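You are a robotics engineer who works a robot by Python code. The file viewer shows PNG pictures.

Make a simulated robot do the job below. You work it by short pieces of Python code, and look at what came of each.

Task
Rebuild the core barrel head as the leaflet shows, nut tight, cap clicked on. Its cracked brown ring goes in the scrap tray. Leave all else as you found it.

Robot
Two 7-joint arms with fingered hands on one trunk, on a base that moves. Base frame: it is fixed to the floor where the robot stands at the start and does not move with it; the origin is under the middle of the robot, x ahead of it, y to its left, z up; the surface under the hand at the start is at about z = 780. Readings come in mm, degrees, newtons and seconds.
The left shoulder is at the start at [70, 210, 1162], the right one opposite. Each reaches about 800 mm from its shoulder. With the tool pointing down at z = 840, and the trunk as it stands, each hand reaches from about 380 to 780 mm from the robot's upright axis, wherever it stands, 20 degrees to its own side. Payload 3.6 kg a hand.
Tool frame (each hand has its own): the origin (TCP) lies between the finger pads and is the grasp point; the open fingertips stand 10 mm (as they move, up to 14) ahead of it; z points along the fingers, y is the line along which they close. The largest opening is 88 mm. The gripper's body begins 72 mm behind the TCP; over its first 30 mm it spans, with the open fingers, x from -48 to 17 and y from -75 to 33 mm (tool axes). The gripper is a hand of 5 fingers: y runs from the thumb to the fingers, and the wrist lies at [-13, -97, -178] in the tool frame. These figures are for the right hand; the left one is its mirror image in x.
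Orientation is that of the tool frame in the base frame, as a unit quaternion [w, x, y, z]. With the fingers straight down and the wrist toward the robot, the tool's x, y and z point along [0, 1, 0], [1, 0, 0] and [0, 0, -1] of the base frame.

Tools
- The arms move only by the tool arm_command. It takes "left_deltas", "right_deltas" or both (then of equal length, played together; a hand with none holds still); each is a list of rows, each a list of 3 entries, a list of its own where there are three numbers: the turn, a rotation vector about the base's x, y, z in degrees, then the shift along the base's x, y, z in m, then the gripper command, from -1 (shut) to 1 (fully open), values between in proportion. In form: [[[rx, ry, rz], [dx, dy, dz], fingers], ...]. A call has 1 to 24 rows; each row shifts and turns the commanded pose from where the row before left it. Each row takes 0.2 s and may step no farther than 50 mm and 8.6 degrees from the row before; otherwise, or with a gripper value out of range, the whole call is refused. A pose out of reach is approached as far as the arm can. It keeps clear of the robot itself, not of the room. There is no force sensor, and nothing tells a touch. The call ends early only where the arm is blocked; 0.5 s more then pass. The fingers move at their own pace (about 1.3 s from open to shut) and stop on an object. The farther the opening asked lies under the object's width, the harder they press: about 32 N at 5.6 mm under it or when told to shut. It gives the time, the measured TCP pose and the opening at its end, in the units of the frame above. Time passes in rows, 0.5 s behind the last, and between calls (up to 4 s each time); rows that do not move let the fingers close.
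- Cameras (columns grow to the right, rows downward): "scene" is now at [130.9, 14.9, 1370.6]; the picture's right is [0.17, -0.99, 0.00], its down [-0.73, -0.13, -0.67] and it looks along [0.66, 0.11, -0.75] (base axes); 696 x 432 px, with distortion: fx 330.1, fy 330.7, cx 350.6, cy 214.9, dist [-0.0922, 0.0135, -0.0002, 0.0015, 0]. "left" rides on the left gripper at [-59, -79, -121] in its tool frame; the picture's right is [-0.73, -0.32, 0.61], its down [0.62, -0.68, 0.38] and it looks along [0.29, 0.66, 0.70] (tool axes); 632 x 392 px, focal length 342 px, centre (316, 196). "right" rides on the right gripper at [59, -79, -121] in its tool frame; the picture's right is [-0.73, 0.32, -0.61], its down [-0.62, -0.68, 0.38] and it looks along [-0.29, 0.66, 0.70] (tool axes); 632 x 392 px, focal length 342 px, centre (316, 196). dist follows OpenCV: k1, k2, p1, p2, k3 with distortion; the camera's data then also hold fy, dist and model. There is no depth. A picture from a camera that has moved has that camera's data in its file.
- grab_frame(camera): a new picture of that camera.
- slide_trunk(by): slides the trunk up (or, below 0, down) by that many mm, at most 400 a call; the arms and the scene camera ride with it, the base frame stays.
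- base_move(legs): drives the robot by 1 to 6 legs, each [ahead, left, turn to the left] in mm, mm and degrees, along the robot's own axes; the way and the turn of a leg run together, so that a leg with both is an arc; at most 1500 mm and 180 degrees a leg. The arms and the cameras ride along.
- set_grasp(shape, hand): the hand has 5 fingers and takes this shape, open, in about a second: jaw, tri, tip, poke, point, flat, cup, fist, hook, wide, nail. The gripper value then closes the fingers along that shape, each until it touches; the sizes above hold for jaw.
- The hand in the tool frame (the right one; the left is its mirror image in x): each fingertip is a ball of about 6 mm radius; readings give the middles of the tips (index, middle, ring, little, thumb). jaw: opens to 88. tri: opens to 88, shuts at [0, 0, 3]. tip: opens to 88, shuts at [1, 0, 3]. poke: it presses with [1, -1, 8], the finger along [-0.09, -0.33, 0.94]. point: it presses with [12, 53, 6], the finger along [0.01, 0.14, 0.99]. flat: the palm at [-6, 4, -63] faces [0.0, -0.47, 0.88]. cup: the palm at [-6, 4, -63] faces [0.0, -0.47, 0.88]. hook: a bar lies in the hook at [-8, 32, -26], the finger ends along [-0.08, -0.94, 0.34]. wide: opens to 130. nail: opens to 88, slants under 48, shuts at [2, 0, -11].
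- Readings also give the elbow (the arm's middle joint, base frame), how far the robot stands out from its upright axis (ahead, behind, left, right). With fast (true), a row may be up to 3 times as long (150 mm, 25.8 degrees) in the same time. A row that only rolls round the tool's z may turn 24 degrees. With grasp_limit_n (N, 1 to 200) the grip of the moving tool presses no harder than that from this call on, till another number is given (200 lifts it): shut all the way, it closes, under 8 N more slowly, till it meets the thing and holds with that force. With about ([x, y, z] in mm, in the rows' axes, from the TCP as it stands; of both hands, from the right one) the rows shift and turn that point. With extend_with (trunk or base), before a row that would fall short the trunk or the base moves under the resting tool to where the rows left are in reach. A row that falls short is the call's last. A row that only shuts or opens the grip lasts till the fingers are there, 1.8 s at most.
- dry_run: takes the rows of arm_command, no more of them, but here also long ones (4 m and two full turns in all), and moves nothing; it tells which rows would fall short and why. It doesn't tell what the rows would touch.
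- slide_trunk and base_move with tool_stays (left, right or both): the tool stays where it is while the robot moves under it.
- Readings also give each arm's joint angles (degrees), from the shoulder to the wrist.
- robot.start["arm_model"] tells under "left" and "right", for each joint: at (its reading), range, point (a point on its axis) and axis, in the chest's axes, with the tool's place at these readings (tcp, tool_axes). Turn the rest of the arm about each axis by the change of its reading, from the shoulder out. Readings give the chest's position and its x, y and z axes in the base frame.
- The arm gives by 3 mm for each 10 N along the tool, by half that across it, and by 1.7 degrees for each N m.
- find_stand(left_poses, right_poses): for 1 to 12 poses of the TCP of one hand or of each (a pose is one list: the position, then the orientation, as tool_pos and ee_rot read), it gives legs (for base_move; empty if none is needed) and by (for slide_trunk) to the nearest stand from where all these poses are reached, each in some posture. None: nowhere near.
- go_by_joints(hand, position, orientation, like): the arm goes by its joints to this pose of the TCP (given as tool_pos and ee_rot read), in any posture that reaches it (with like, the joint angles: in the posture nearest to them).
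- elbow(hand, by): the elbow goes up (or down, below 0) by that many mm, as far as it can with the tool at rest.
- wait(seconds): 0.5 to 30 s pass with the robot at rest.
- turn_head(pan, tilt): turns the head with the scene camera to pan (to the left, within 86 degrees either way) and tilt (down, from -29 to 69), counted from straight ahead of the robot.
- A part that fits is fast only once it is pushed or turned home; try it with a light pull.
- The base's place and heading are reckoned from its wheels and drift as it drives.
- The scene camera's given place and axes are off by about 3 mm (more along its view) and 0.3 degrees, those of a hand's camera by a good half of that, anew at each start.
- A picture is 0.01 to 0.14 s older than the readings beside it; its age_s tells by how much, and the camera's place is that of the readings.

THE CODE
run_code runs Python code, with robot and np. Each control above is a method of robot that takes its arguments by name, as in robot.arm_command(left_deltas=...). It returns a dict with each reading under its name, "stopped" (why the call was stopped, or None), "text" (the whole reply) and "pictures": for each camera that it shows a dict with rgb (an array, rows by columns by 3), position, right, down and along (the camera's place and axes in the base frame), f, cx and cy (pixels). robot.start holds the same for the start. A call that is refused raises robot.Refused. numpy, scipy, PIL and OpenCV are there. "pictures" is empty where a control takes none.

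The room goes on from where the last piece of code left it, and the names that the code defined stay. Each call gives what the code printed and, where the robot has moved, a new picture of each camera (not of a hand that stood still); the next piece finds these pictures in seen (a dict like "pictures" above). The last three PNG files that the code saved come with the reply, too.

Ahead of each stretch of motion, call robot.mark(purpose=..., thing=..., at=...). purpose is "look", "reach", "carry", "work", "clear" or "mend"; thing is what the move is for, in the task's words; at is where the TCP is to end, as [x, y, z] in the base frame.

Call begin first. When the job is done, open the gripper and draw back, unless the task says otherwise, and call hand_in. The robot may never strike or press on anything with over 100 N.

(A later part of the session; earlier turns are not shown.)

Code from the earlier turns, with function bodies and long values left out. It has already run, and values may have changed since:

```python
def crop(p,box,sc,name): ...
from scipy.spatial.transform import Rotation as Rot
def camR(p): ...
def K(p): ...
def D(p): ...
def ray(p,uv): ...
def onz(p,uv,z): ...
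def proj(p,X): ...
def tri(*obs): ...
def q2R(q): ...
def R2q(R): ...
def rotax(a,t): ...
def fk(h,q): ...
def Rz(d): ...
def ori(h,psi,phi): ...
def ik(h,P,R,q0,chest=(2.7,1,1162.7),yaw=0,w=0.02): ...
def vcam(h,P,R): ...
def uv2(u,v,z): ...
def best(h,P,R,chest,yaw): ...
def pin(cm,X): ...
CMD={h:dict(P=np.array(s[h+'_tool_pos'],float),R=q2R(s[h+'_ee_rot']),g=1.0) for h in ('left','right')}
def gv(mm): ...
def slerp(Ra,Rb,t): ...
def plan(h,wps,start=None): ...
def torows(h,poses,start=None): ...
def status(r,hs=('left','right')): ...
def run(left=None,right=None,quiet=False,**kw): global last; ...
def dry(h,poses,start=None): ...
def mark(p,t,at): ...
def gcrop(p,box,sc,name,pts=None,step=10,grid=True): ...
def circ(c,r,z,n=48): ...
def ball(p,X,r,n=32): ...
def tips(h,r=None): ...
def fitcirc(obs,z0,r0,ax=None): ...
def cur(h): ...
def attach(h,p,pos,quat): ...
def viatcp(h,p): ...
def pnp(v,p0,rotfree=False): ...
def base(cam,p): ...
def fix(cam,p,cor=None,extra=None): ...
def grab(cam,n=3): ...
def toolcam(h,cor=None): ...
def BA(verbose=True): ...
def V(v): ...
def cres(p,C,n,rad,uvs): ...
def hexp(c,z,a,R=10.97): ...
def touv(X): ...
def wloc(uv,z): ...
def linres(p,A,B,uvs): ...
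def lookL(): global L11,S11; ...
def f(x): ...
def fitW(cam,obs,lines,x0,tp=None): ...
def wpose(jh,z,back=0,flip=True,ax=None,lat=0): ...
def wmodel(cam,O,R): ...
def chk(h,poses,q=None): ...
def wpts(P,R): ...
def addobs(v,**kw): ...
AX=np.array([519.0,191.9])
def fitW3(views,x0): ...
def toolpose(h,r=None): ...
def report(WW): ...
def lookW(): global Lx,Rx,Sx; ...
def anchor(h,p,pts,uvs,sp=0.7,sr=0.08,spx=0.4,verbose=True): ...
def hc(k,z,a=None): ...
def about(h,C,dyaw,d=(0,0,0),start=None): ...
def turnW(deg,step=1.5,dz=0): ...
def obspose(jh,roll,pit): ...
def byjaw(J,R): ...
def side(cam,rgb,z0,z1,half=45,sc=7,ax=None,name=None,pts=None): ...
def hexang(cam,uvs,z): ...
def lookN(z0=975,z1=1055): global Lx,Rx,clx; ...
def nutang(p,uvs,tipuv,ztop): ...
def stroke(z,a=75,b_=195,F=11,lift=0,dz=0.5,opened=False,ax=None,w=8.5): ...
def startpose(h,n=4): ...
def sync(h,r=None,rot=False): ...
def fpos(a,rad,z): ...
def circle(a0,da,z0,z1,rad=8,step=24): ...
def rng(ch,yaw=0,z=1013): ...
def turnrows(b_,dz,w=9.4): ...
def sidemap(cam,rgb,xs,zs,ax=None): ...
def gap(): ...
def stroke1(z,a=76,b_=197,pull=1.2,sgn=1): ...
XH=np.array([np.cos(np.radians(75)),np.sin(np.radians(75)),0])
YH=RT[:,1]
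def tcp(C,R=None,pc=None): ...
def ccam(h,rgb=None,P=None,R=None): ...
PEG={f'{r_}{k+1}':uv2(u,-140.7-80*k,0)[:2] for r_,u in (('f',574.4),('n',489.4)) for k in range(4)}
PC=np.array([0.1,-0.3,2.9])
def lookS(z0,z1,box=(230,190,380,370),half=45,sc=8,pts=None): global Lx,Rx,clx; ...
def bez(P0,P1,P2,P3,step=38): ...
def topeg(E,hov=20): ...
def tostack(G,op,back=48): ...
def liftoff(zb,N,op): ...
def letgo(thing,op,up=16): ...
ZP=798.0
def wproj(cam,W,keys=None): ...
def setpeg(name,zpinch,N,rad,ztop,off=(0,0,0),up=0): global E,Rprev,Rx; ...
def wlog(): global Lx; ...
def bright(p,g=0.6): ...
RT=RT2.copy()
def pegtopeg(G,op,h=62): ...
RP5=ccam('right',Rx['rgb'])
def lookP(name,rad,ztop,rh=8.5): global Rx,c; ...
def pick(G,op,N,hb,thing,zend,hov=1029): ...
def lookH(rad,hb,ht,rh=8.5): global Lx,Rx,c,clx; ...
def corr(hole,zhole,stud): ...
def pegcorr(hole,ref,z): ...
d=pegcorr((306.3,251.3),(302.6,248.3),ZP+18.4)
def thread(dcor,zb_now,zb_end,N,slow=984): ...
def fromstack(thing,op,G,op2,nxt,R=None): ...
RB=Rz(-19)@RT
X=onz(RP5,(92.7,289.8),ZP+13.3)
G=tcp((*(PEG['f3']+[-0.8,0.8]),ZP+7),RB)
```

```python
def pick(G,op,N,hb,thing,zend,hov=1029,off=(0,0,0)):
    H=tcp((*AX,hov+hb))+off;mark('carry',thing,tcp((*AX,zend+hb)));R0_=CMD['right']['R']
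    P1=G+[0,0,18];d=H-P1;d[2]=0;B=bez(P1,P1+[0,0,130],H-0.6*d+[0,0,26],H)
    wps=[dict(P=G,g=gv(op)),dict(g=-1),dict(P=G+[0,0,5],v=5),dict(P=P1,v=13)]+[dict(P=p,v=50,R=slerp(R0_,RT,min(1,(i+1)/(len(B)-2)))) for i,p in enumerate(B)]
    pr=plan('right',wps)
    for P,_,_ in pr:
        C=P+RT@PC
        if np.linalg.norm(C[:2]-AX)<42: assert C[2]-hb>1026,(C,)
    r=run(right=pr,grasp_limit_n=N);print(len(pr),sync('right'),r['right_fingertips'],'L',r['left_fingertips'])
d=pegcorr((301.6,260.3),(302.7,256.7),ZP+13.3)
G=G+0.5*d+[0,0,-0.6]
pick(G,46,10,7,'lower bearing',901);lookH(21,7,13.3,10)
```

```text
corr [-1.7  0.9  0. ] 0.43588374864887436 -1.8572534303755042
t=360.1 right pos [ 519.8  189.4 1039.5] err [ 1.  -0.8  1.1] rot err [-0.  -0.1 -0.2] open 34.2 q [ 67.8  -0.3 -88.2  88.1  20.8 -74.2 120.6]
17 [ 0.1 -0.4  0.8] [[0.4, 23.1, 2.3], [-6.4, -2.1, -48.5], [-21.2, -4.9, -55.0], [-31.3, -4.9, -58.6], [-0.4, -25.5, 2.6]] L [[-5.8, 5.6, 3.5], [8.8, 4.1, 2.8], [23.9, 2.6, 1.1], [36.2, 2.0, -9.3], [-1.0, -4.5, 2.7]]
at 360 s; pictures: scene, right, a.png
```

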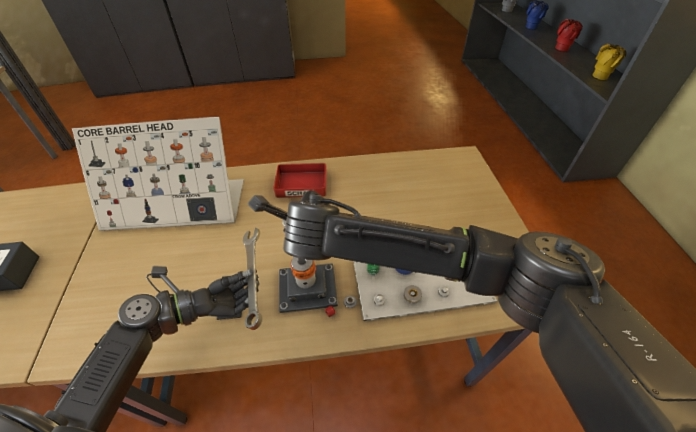

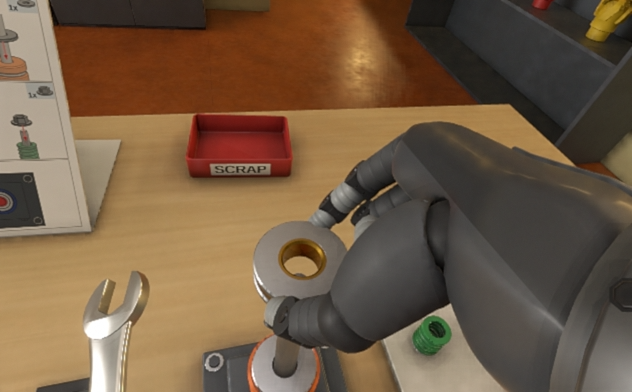

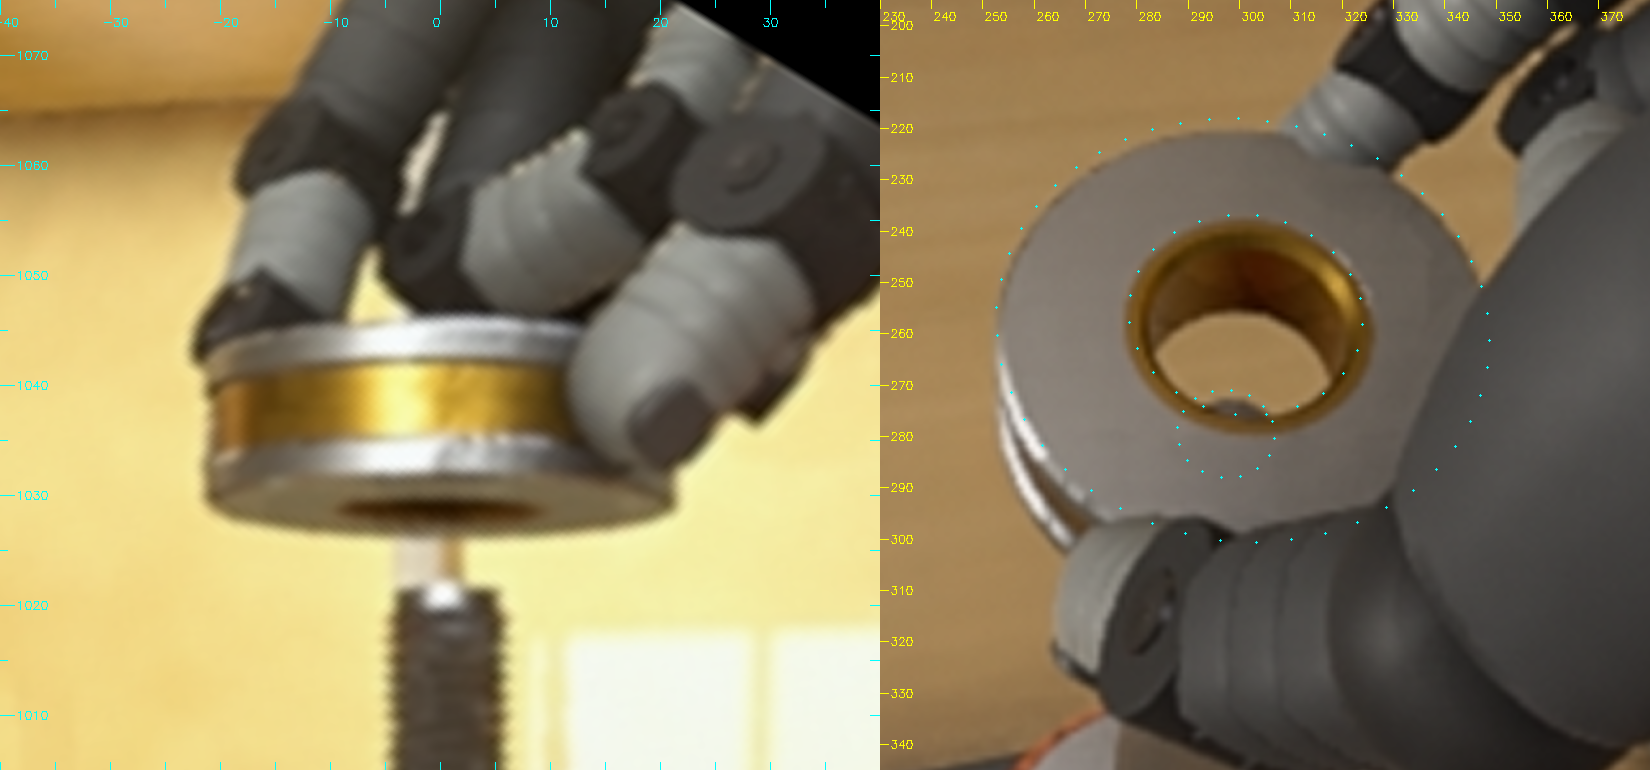

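```python
thread(np.array([-0.3,-0.3,0]),1029.5,900.3,10);lookS(860,935,box=(220,190,380,390),sc=10)
```

```text
t=363.4 right pos [519.9 189.7 910.7] err [1.3 0.1 0.7] rot err [ 0.1 -0.2 -0.2] open 33.9 q [ 54.2  -3.4 -92.6  71.7   6.7 -59.9 123.8]
14 [-0.4 -0.1  0.1] [[0.4, 23.1, 2.3], [-6.4, -2.1, -48.5], [-20.3, -3.4, -54.0], [-31.3, -4.9, -58.6], [0.7, -24.4, 2.7]] L [[-5.8, 5.6, 3.5], [8.8, 4.1, 2.8], [23.9, 2.6, 1.1], [36.2, 2.0, -9.3], [-1.0, -4.5, 2.7]]
at 363 s; pictures: scene, right, a.png
```

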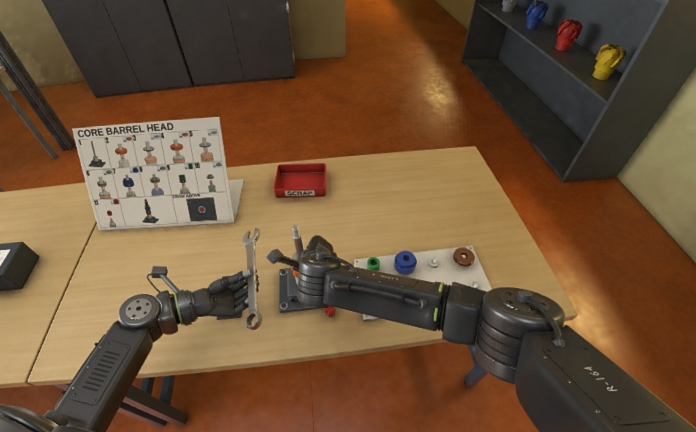

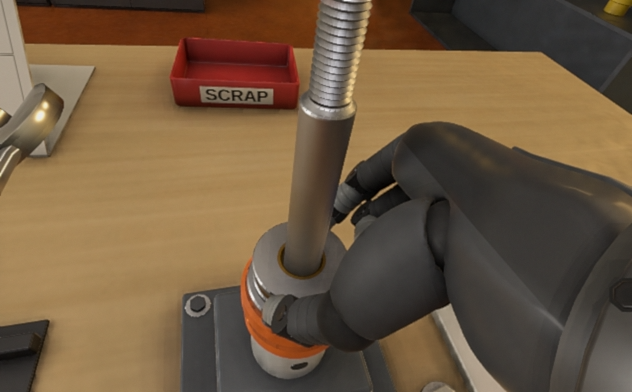

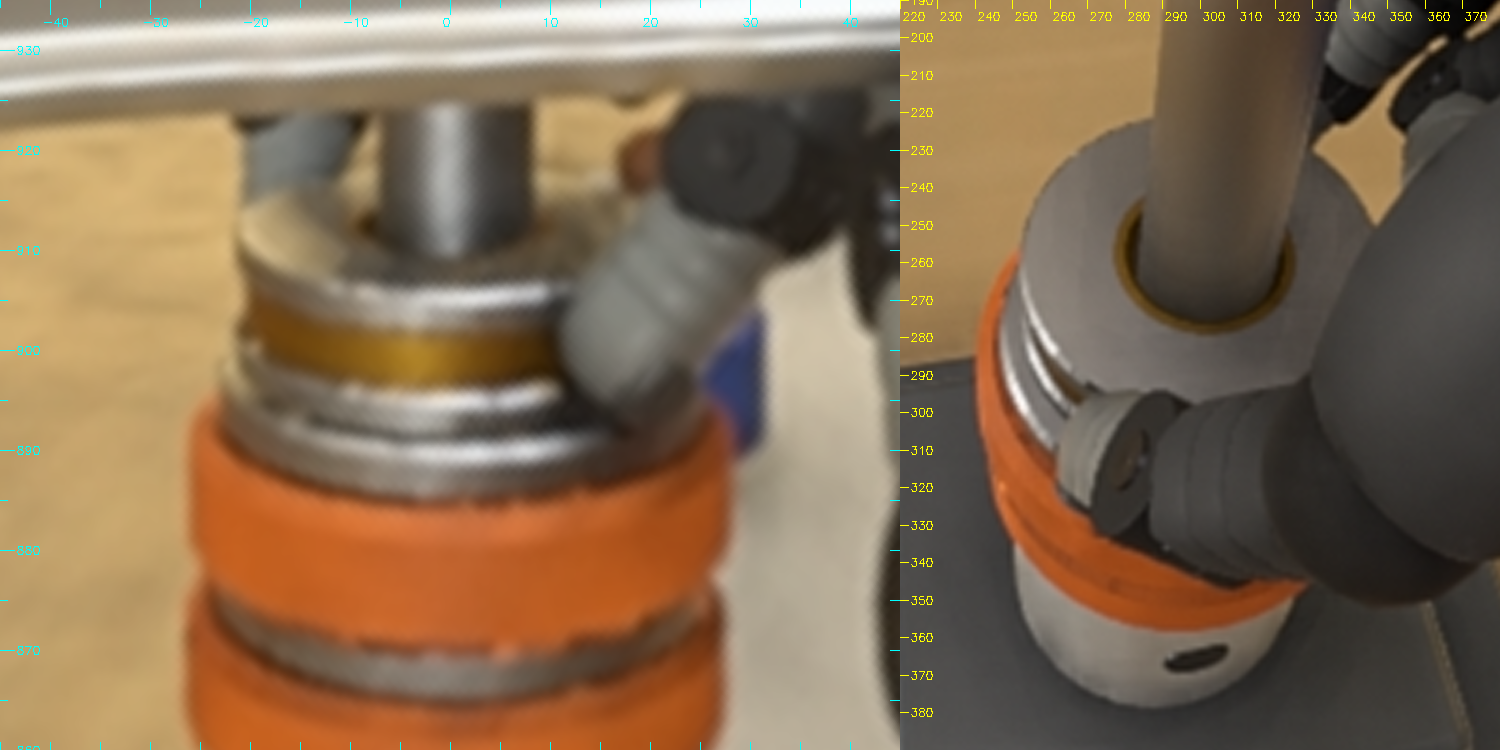

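```python
G=tcp((*PEG['f2'],ZP+29.6))
fromstack('lower bearing',58,G,58,'blue housing');lookP('f2',22,ZP+35.4,9)
```

```text
t=368.4 right pos [614.6 -42.7 828.7] err [ 0.8 -0.1 -1.3] rot err [ 0.1 -0.3 -0.4] open 59.3 q [ 51.8  21.2 -90.7  63.    8.  -26.9 117.4]
10 [0.4 0.3 0.2] [[0.3, 34.0, 3.1], [-7.2, -3.6, -39.7], [-20.7, -5.9, -47.0], [-30.1, -7.1, -51.6], [-0.2, -36.2, 2.9]] L [[-6.2, 6.6, 3.0], [8.8, 4.1, 2.8], [22.9, 1.3, 0.7], [36.2, 2.0, -9.3], [-0.9, -4.2, 1.9]]
at 368 s; pictures: scene, right, a.png
```

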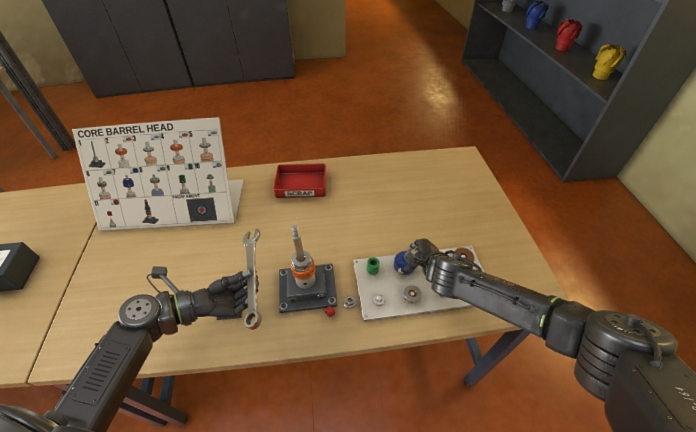

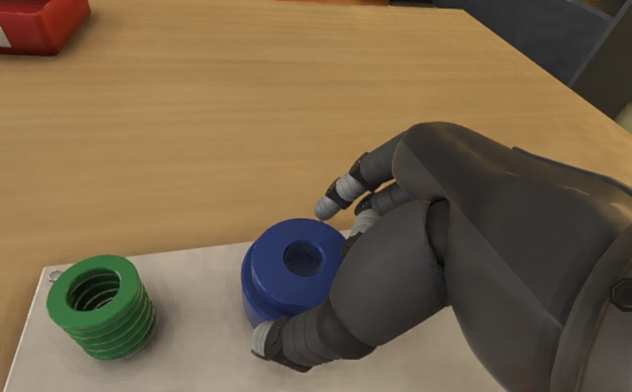

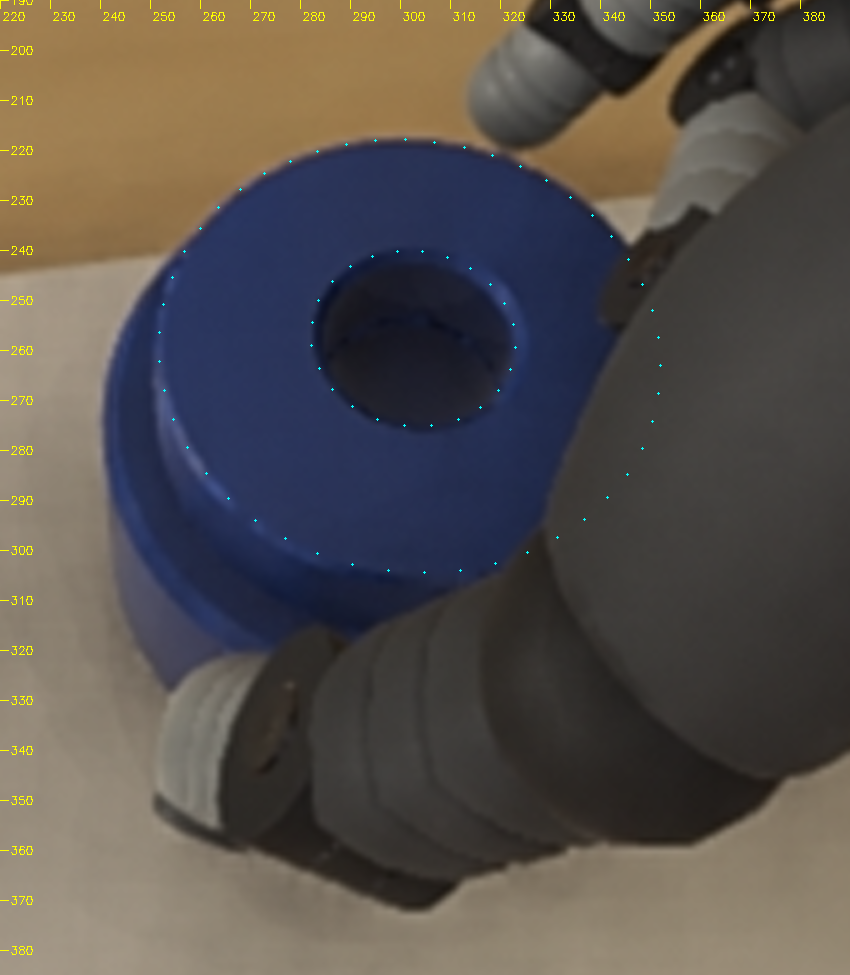

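```python
H=tcp((*AX,1028.5+29.6));P1=G+[0,0,18];dd=H-P1;dd[2]=0;B=bez(P1,P1+[0,0,130],H-0.6*dd+[0,0,26],H);print(np.array(B))
rr=dry('right',plan('right',[dict(P=P1)]+[dict(P=p,v=50) for p in B]))
if 'every row is in reach' in rr['text']:
    pick(G,48,12,29.6,'blue housing',914,hov=1028.5);lookH(22,29.6,35.4,9)
```

```text
[[ 613.4  -41.7  870.9]
 [ 611.7  -37.4  900.4]
 [ 607.8  -28.   934.1]
 [ 601.3  -11.9  969.1]
 [ 591.8   11.3 1002. ]
 [ 579.7   40.8 1029.4]
 [ 566.    74.5 1049. ]
 [ 551.9  109.1 1060.2]
 [ 538.7  141.5 1064.2]
 [ 527.4  169.2 1063.4]
 [ 518.8  190.2 1060.5]]
every row is in reach
right fingertips at the last pose, as now bent (base frame): [[552.0, 183.0, 1059.0], [507.0, 165.0, 1090.0], [501.0, 150.0, 1088.0], [498.0, 141.0, 1087.0], [485.0, 201.0, 1057.0]]
t=372.7 right pos [ 521.1  190.8 1061.4] err [2.3 0.6 0.9] rot err [-0.  -0.3 -0.2] open 35.6 q [ 72.8   0.  -90.3  89.6  25.1 -74.5 123. ]
15 [ 0.1  0.4 -0.2] [[-2.1, 24.2, 3.0], [-7.1, -1.8, -49.2], [-21.1, -3.7, -55.5], [-30.3, -5.0, -60.4], [-0.1, -26.9, 3.0]] L [[-6.2, 6.6, 3.0], [8.8, 4.1, 2.8], [22.9, 1.3, 0.7], [36.2, 2.0, -9.3], [-0.9, -4.2, 1.9]]
at 373 s; pictures: scene, right, a.png
```

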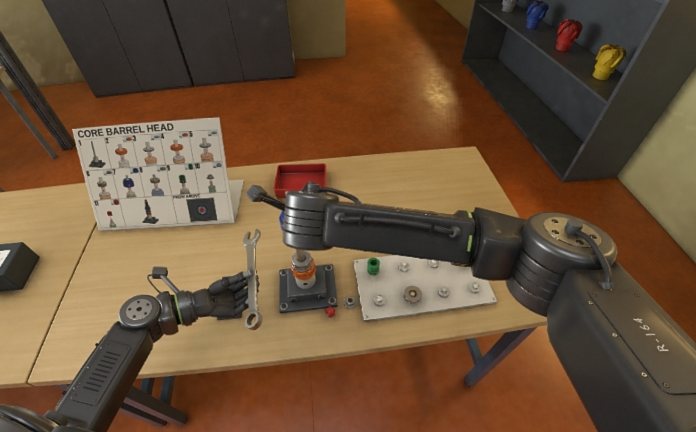

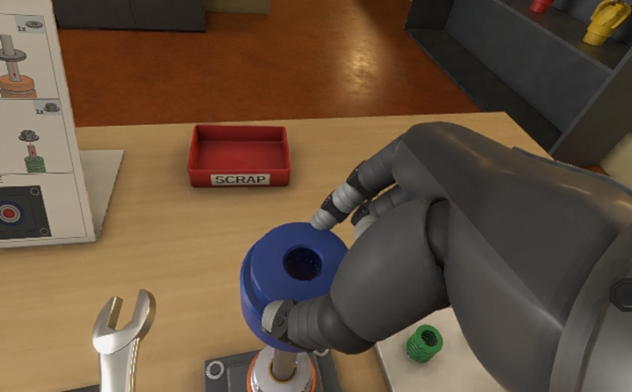

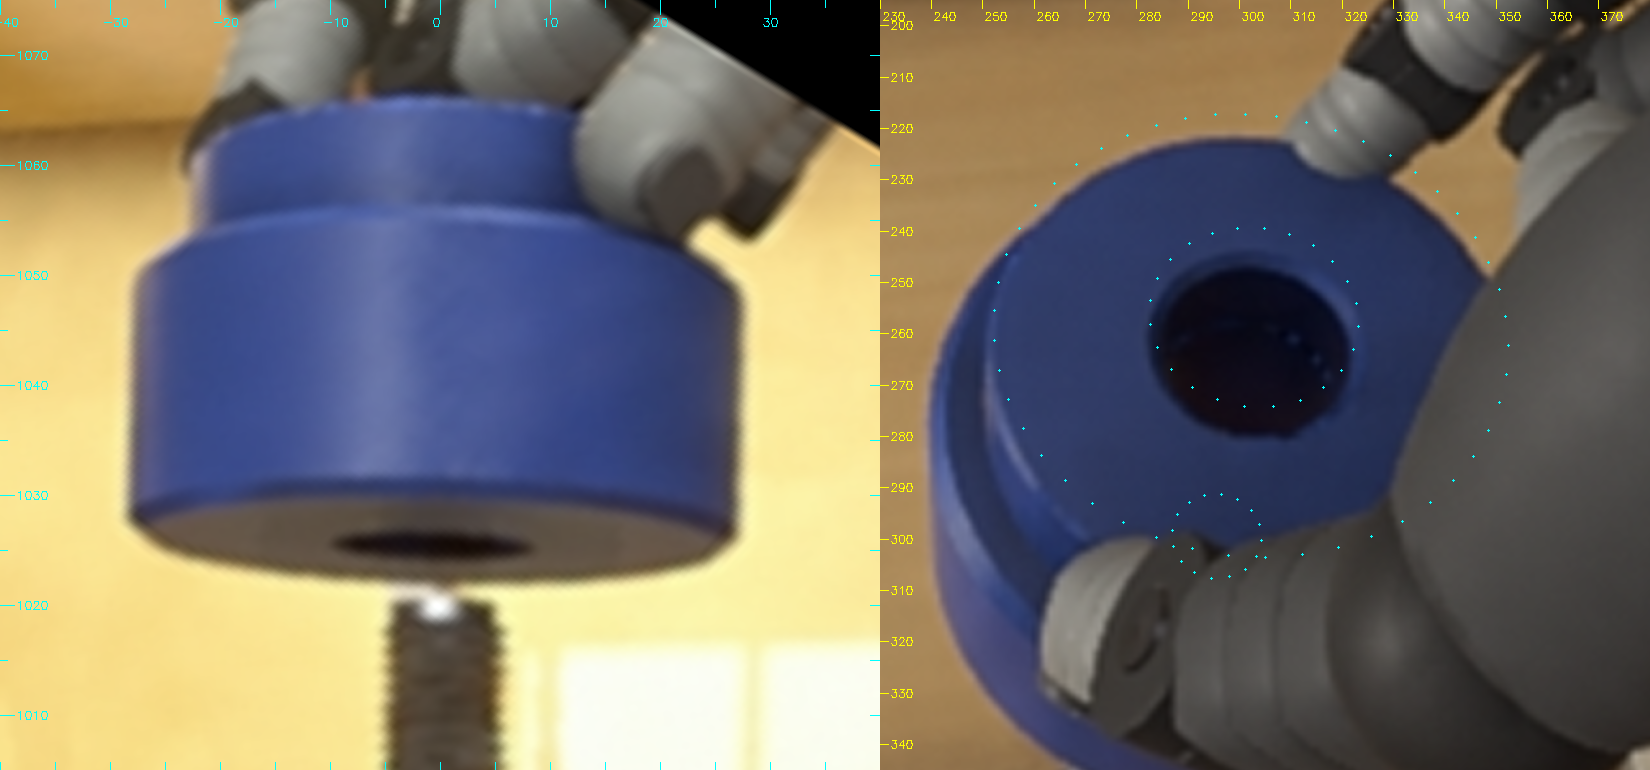

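```python
thread(np.array([-0.5,-0.5,0]),1027.1,913.3,12);lookS(875,965,box=(220,190,380,390),sc=9)
```

```text
t=375.7 right pos [518.3 190.  947.9] err [-0.1 -0.1  1.5] rot err [ 0.1 -0.2 -0.2] open 35.4 q [ 57.6  -2.  -91.6  77.8  10.3 -64.6 122.7]
13 [-0.  -0.3 -0.1] [[-0.1, 24.2, 3.7], [-7.1, -1.8, -49.2], [-21.1, -3.7, -55.5], [-30.3, -5.0, -60.4], [0.7, -26.5, 4.0]] L [[-5.1, 6.0, 2.9], [8.8, 4.1, 2.8], [24.3, 2.2, 1.6], [36.2, 2.0, -9.3], [-0.9, -4.2, 1.9]]
at 376 s; pictures: scene, right, a.png
```

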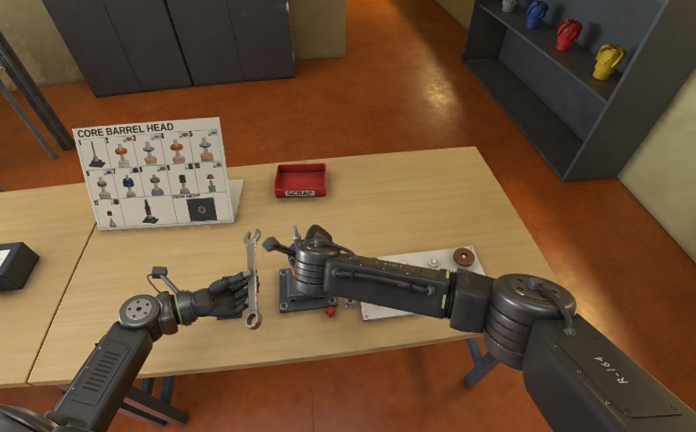

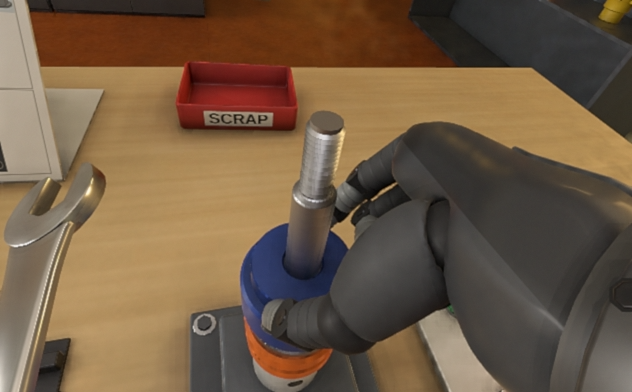

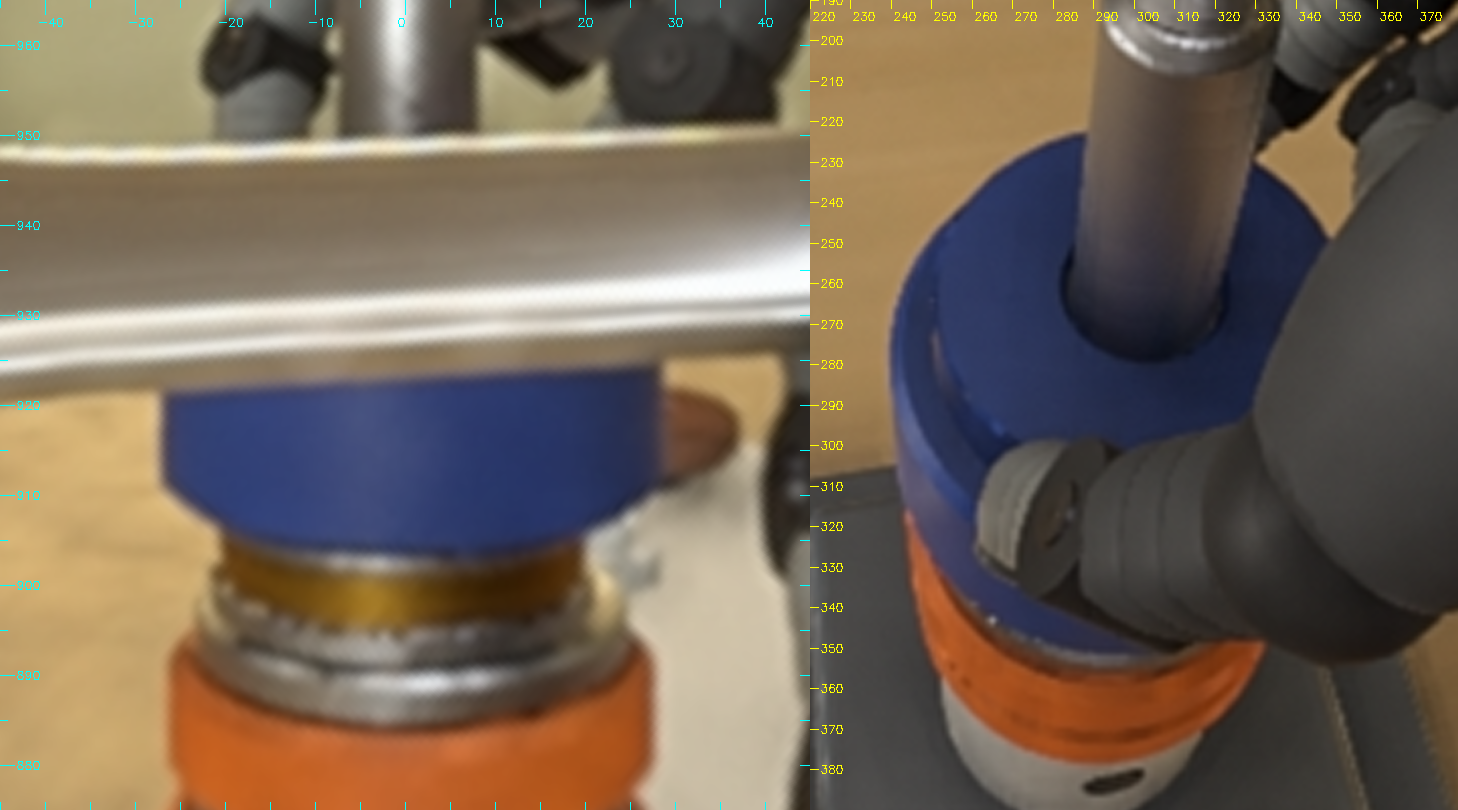

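```python
G=tcp((*PEG['n2'],ZP+7.3))
fromstack('blue housing',62,G,56,'upper bearing');lookP('n2',21,ZP+13.3,10)
```

```text
t=381.2 right pos [532.2 -70.6 808.7] err [-0.4 -2.8  1. ] rot err [ 0.1 -0.2 -0.2] open 60.6 q [ 44.8  32.3 -91.8  81.4  -7.3 -34.5 129.3]
11 [0.1 0.2 0.4] [[-0.4, 34.3, 4.7], [-6.8, -2.9, -39.0], [-21.3, -5.6, -45.4], [-30.6, -7.2, -51.5], [0.0, -35.1, 2.7]] L [[-5.1, 6.0, 2.9], [8.8, 4.1, 2.8], [24.3, 2.2, 1.6], [36.2, 2.0, -9.3], [0.1, -5.0, 1.9]]
at 381 s; pictures: scene, right, a.png
```

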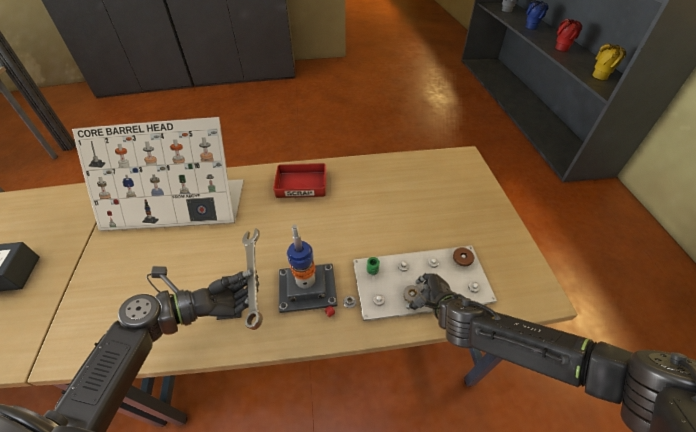

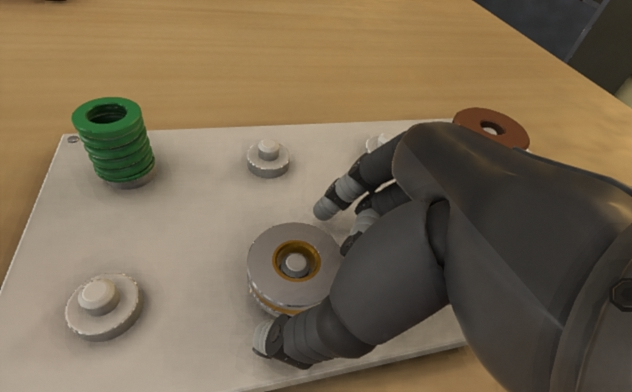

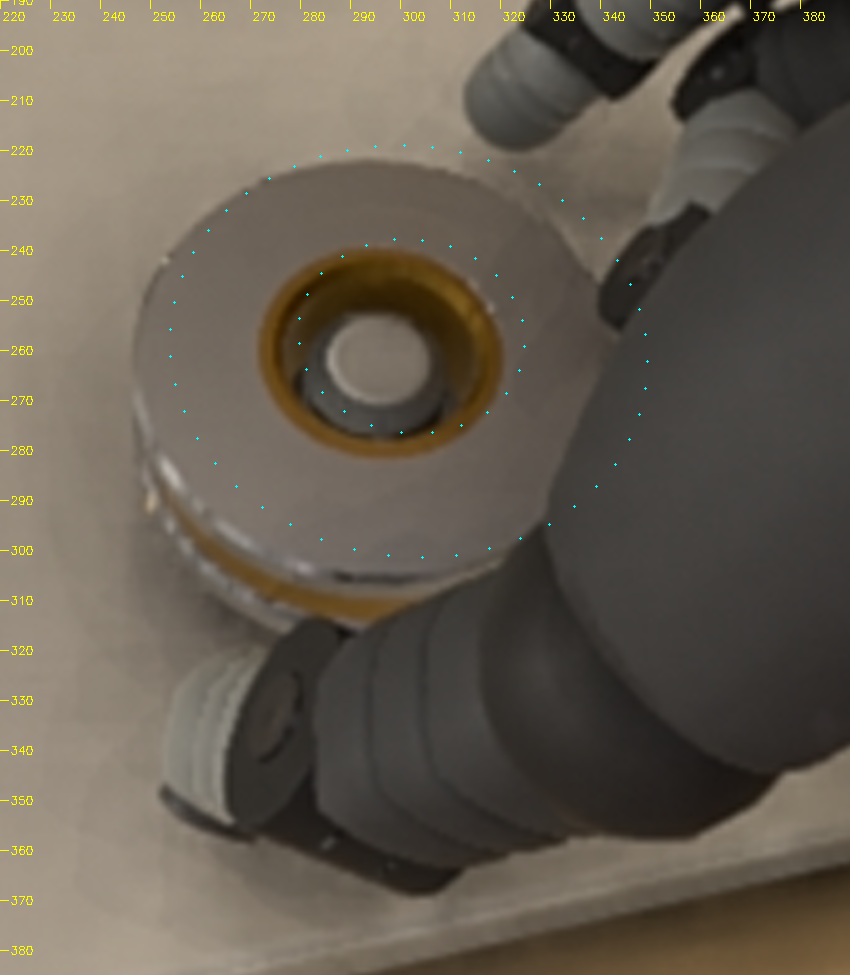

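```python
d=pegcorr((296,260.5),(302.5,258),ZP+13.3)
G=G+XH*(d@XH)+0.5*YH*(d@YH)+[0,0,-0.5]
pick(G,46,10,7.3,'upper bearing',948.5);lookH(21,7.3,13.3,10)
```

```text
corr [-1.7  2.7  0. ] 2.168639331131302 -2.309190438549083
t=385.9 right pos [ 520.6  187.8 1038.3] err [ 1.8 -2.4 -0.4] rot err [-0.  -0.3 -0.4] open 32.5 q [ 67.9  -0.1 -88.4  88.3  20.8 -74.1 120.7]
16 [ 0.3  0.1 -0.1] [[-0.3, 20.4, 2.9], [-6.7, -2.0, -49.1], [-20.3, -5.8, -54.2], [-31.6, -6.5, -58.3], [-0.7, -26.1, 2.3]] L [[-3.2, 6.6, 2.6], [8.8, 4.1, 2.8], [23.2, 2.4, 1.3], [36.2, 2.0, -9.3], [0.1, -5.0, 1.9]]
at 386 s; pictures: scene, right, a.png
```

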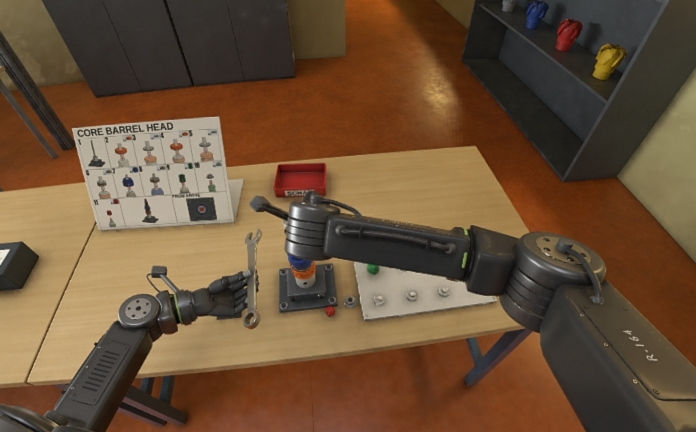

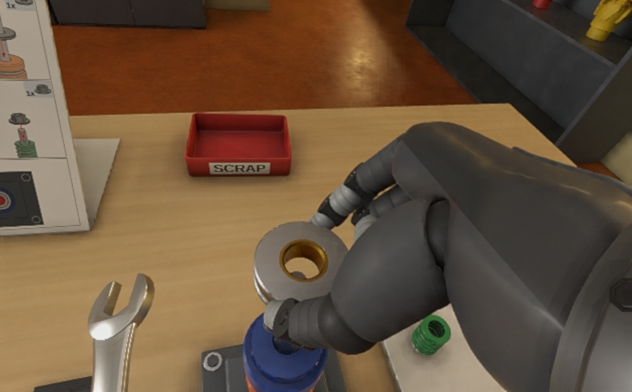

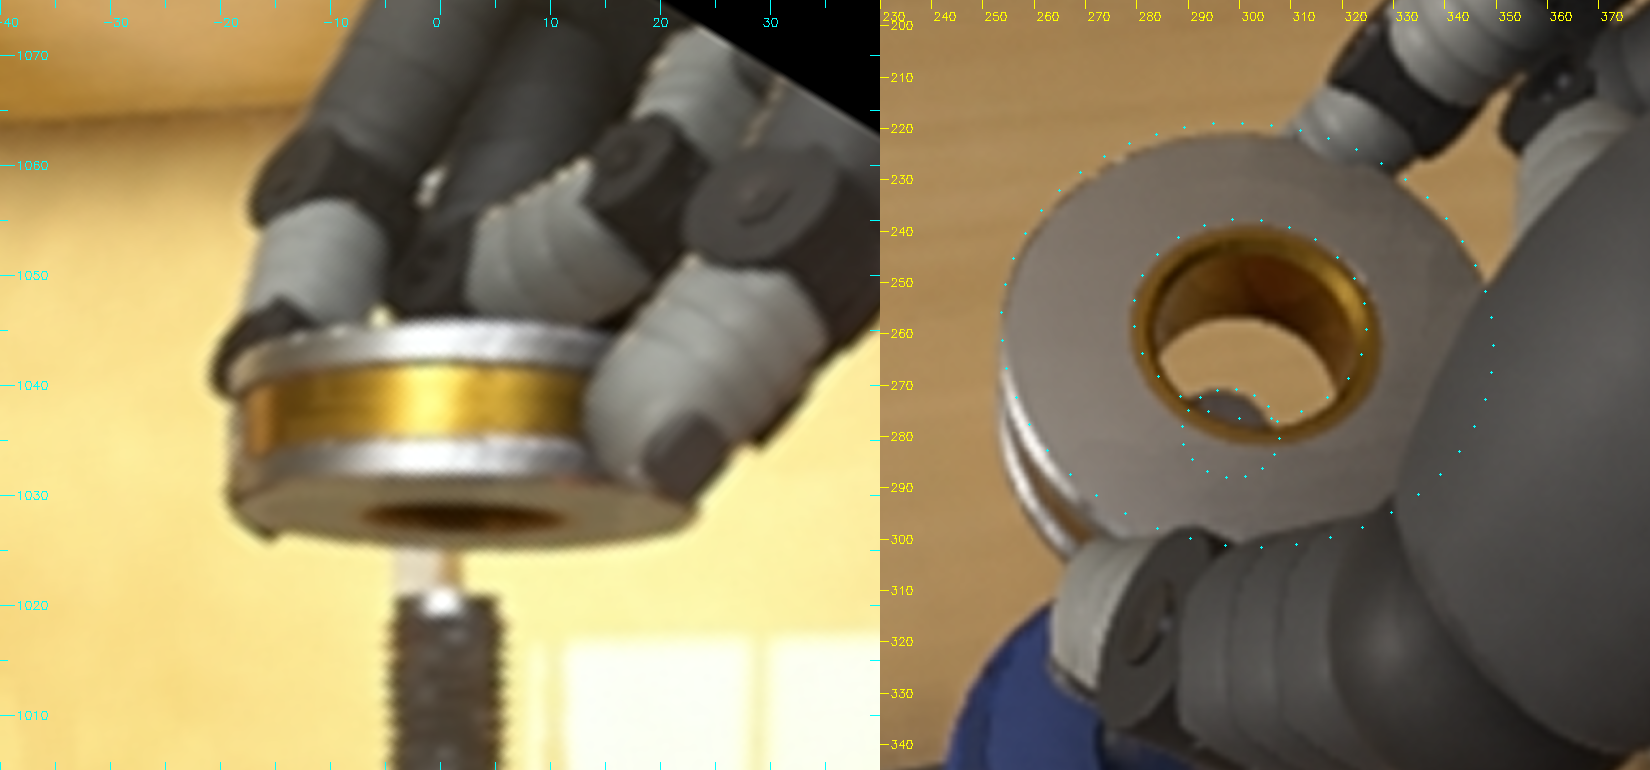

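```python
dcor=corr((303.7,260.3),1042.9,(296.8,279.3))
assert np.linalg.norm(dcor)<3.5
thread(0.9*dcor,1029.5,948.0,10);lookS(940,1000,box=(220,190,380,390),sc=10);wlog()
```

```text
hole [ 516.6  191.1 1042.9] stud [ 518.8  192.6 1022.1] corr [2.2 1.5 0. ] left-view lateral -2.687009316469518
t=388.6 right pos [523.  189.4 957.2] err [ 1.9 -2.3  0.1] rot err [-0.1 -0.2 -0.2] open 32.4 q [ 60.   -2.1 -92.7  78.3  12.5 -64.9 123.4]
11 [-0.1 -0.2  0. ] [[0.1, 19.7, 3.2], [-6.7, -2.0, -49.1], [-20.3, -5.8, -54.2], [-31.6, -6.5, -58.3], [-0.7, -26.1, 2.3]] L [[-3.2, 6.6, 2.6], [8.8, 4.1, 2.8], [23.2, 2.4, 1.3], [36.2, 2.0, -9.3], [0.1, -5.0, 1.9]]
at 389 s; pictures: scene, right, a.png, b.png
```

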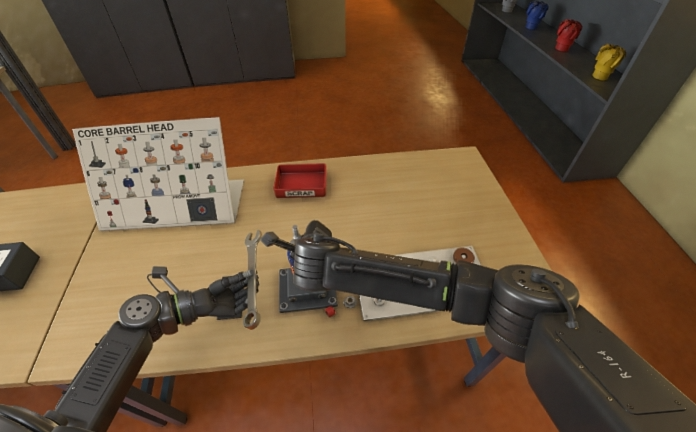

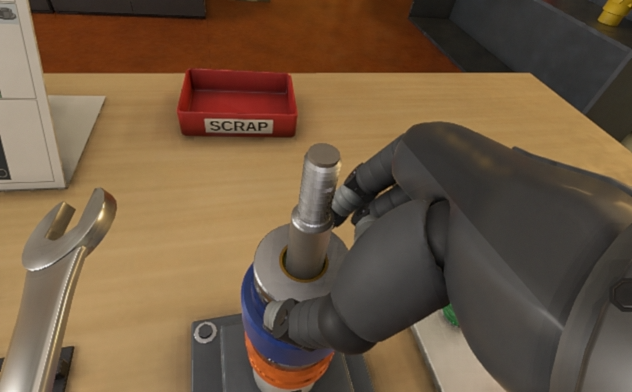

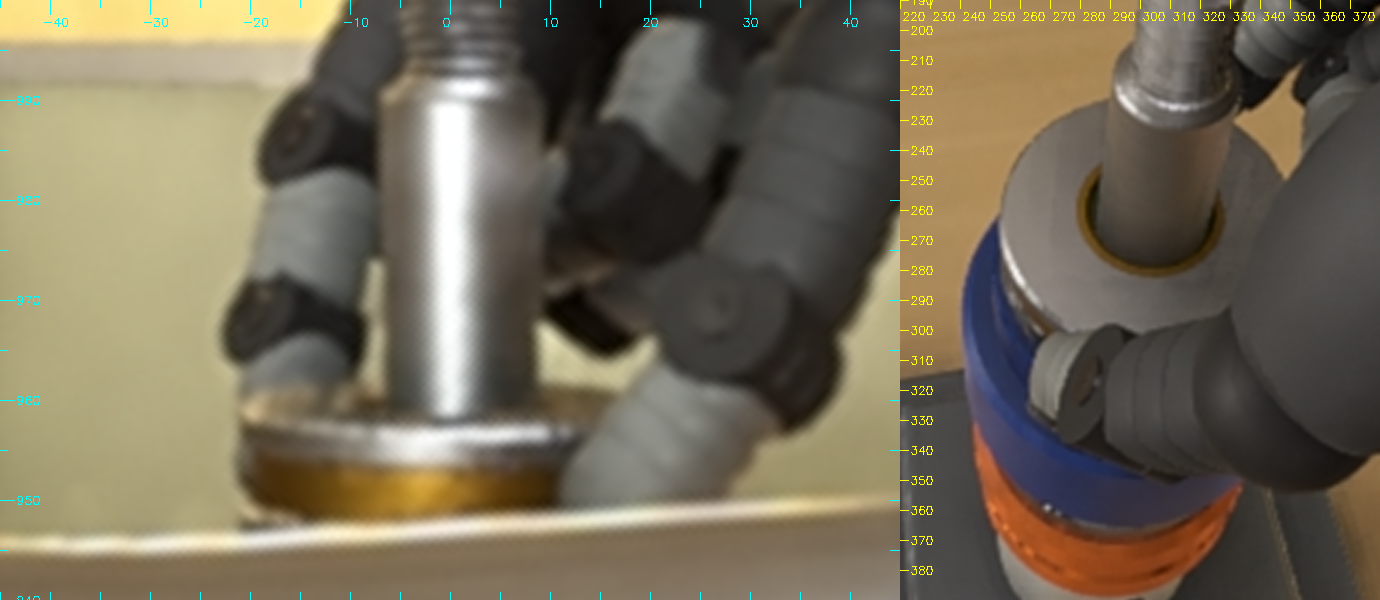

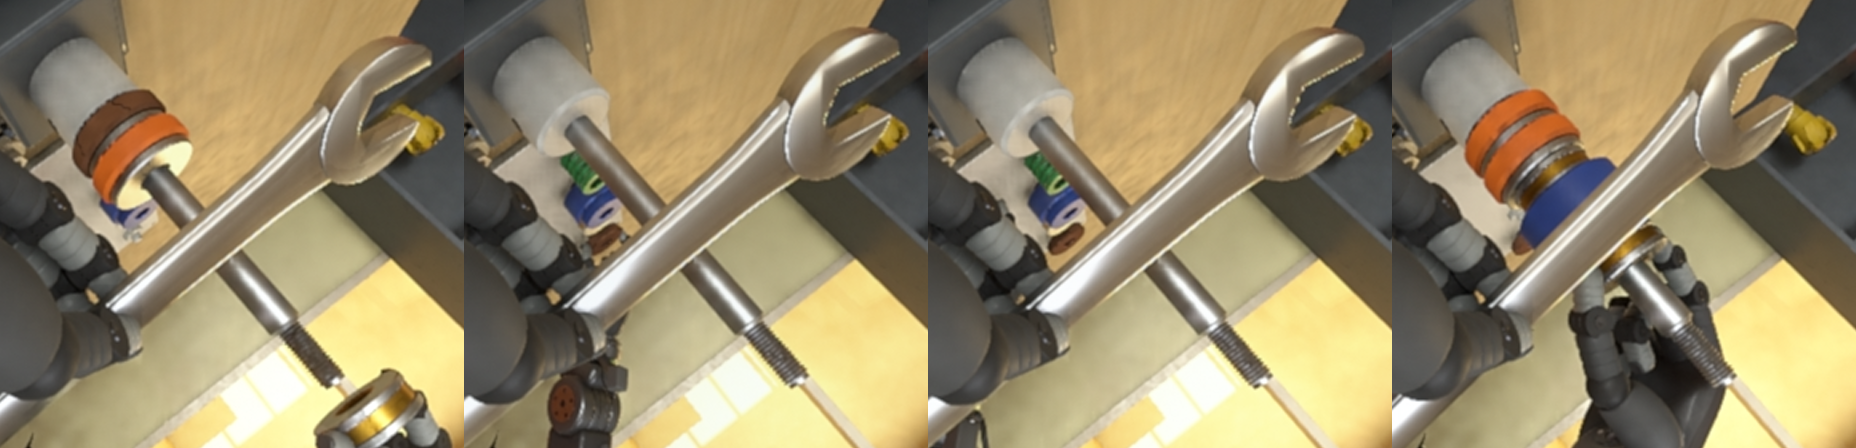

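```python
G=tcp((*PEG['f1'],ZP+26))
fromstack('upper bearing',56,G,46,'spring');lookP('f1',15,ZP+34,9)
```

```text
t=393.0 right pos [590.7  32.1 824.7] err [ 0.6 -1.7 -1.7] rot err [ 0.  -0.2 -0.3] open 46.7 q [ 51.5  12.5 -93.7  62.3   3.6 -34.6 124.2]
9 [-0.1  0.2  0. ] [[-0.3, 29.5, 4.2], [-7.3, -2.6, -40.6], [-20.7, -5.6, -46.4], [-30.3, -6.5, -51.9], [0.1, -30.5, 3.1]] L [[-5.7, 5.8, 2.9], [8.8, 4.1, 2.8], [23.2, 2.4, 1.3], [36.2, 2.0, -9.3], [0.1, -5.0, 1.9]]
at 393 s; pictures: scene, right, a.png
```

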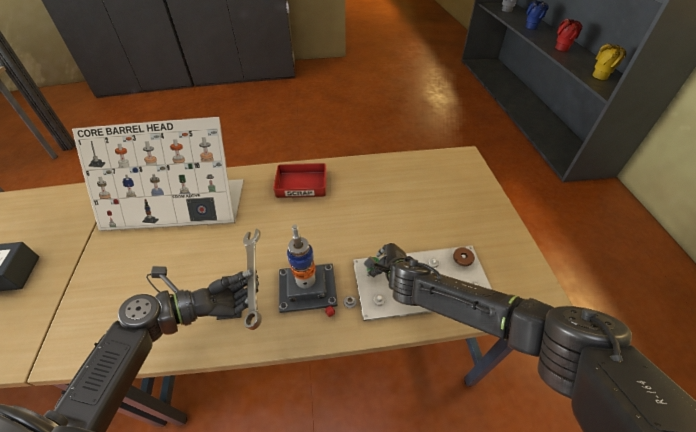

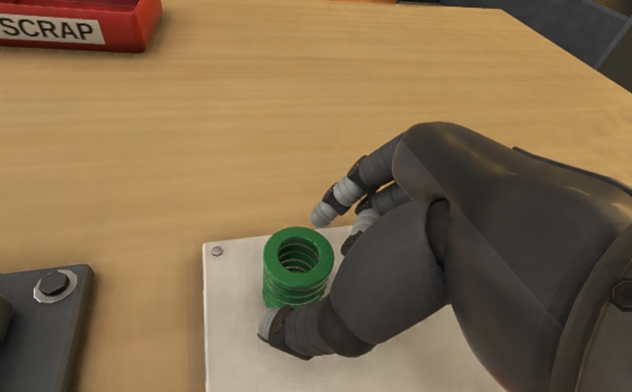

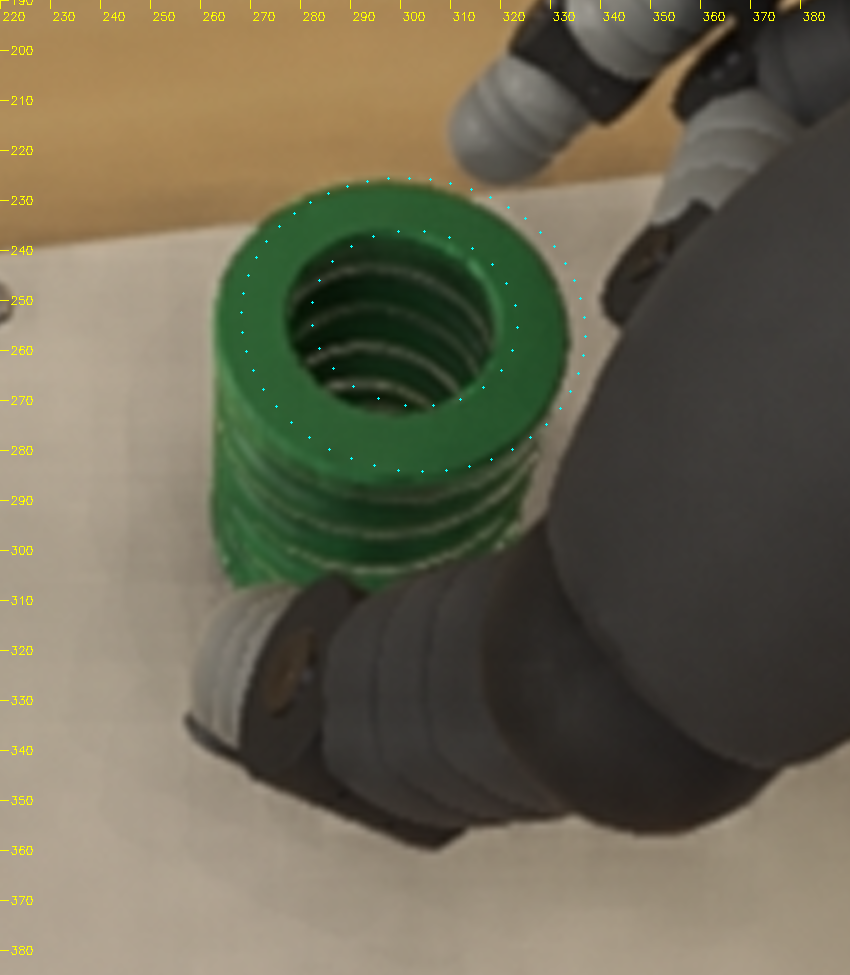

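```python
d=pegcorr((298.2,255),(301.2,254.5),ZP+34)
G=G+XH*(d@XH)+0.5*YH*(d@YH)
pick(G,34,9,26,'spring',961.3,hov=1028.5);lookH(15,26,34,9)
```

```text
corr [-0.4  1.3  0. ] 1.1074447958388314 -0.754402871193352
t=397.3 right pos [ 521.2  190.5 1054.1] err [ 2.4  0.3 -2.8] rot err [-0.1 -0.3 -0.3] open 22.2 q [ 70.9  -0.2 -89.1  89.   23.5 -74.7 121.7]
14 [ 0.5  0.4 -0.3] [[0.0, 17.1, 2.9], [-7.0, -2.1, -49.3], [-21.3, -4.1, -54.7], [-29.8, -6.1, -59.1], [-0.7, -20.1, 3.2]] L [[-5.7, 5.8, 2.9], [8.8, 4.1, 2.8], [23.2, 2.4, 1.3], [36.2, 2.0, -9.3], [0.1, -5.0, 1.9]]
at 397 s; pictures: scene, right, a.png
```

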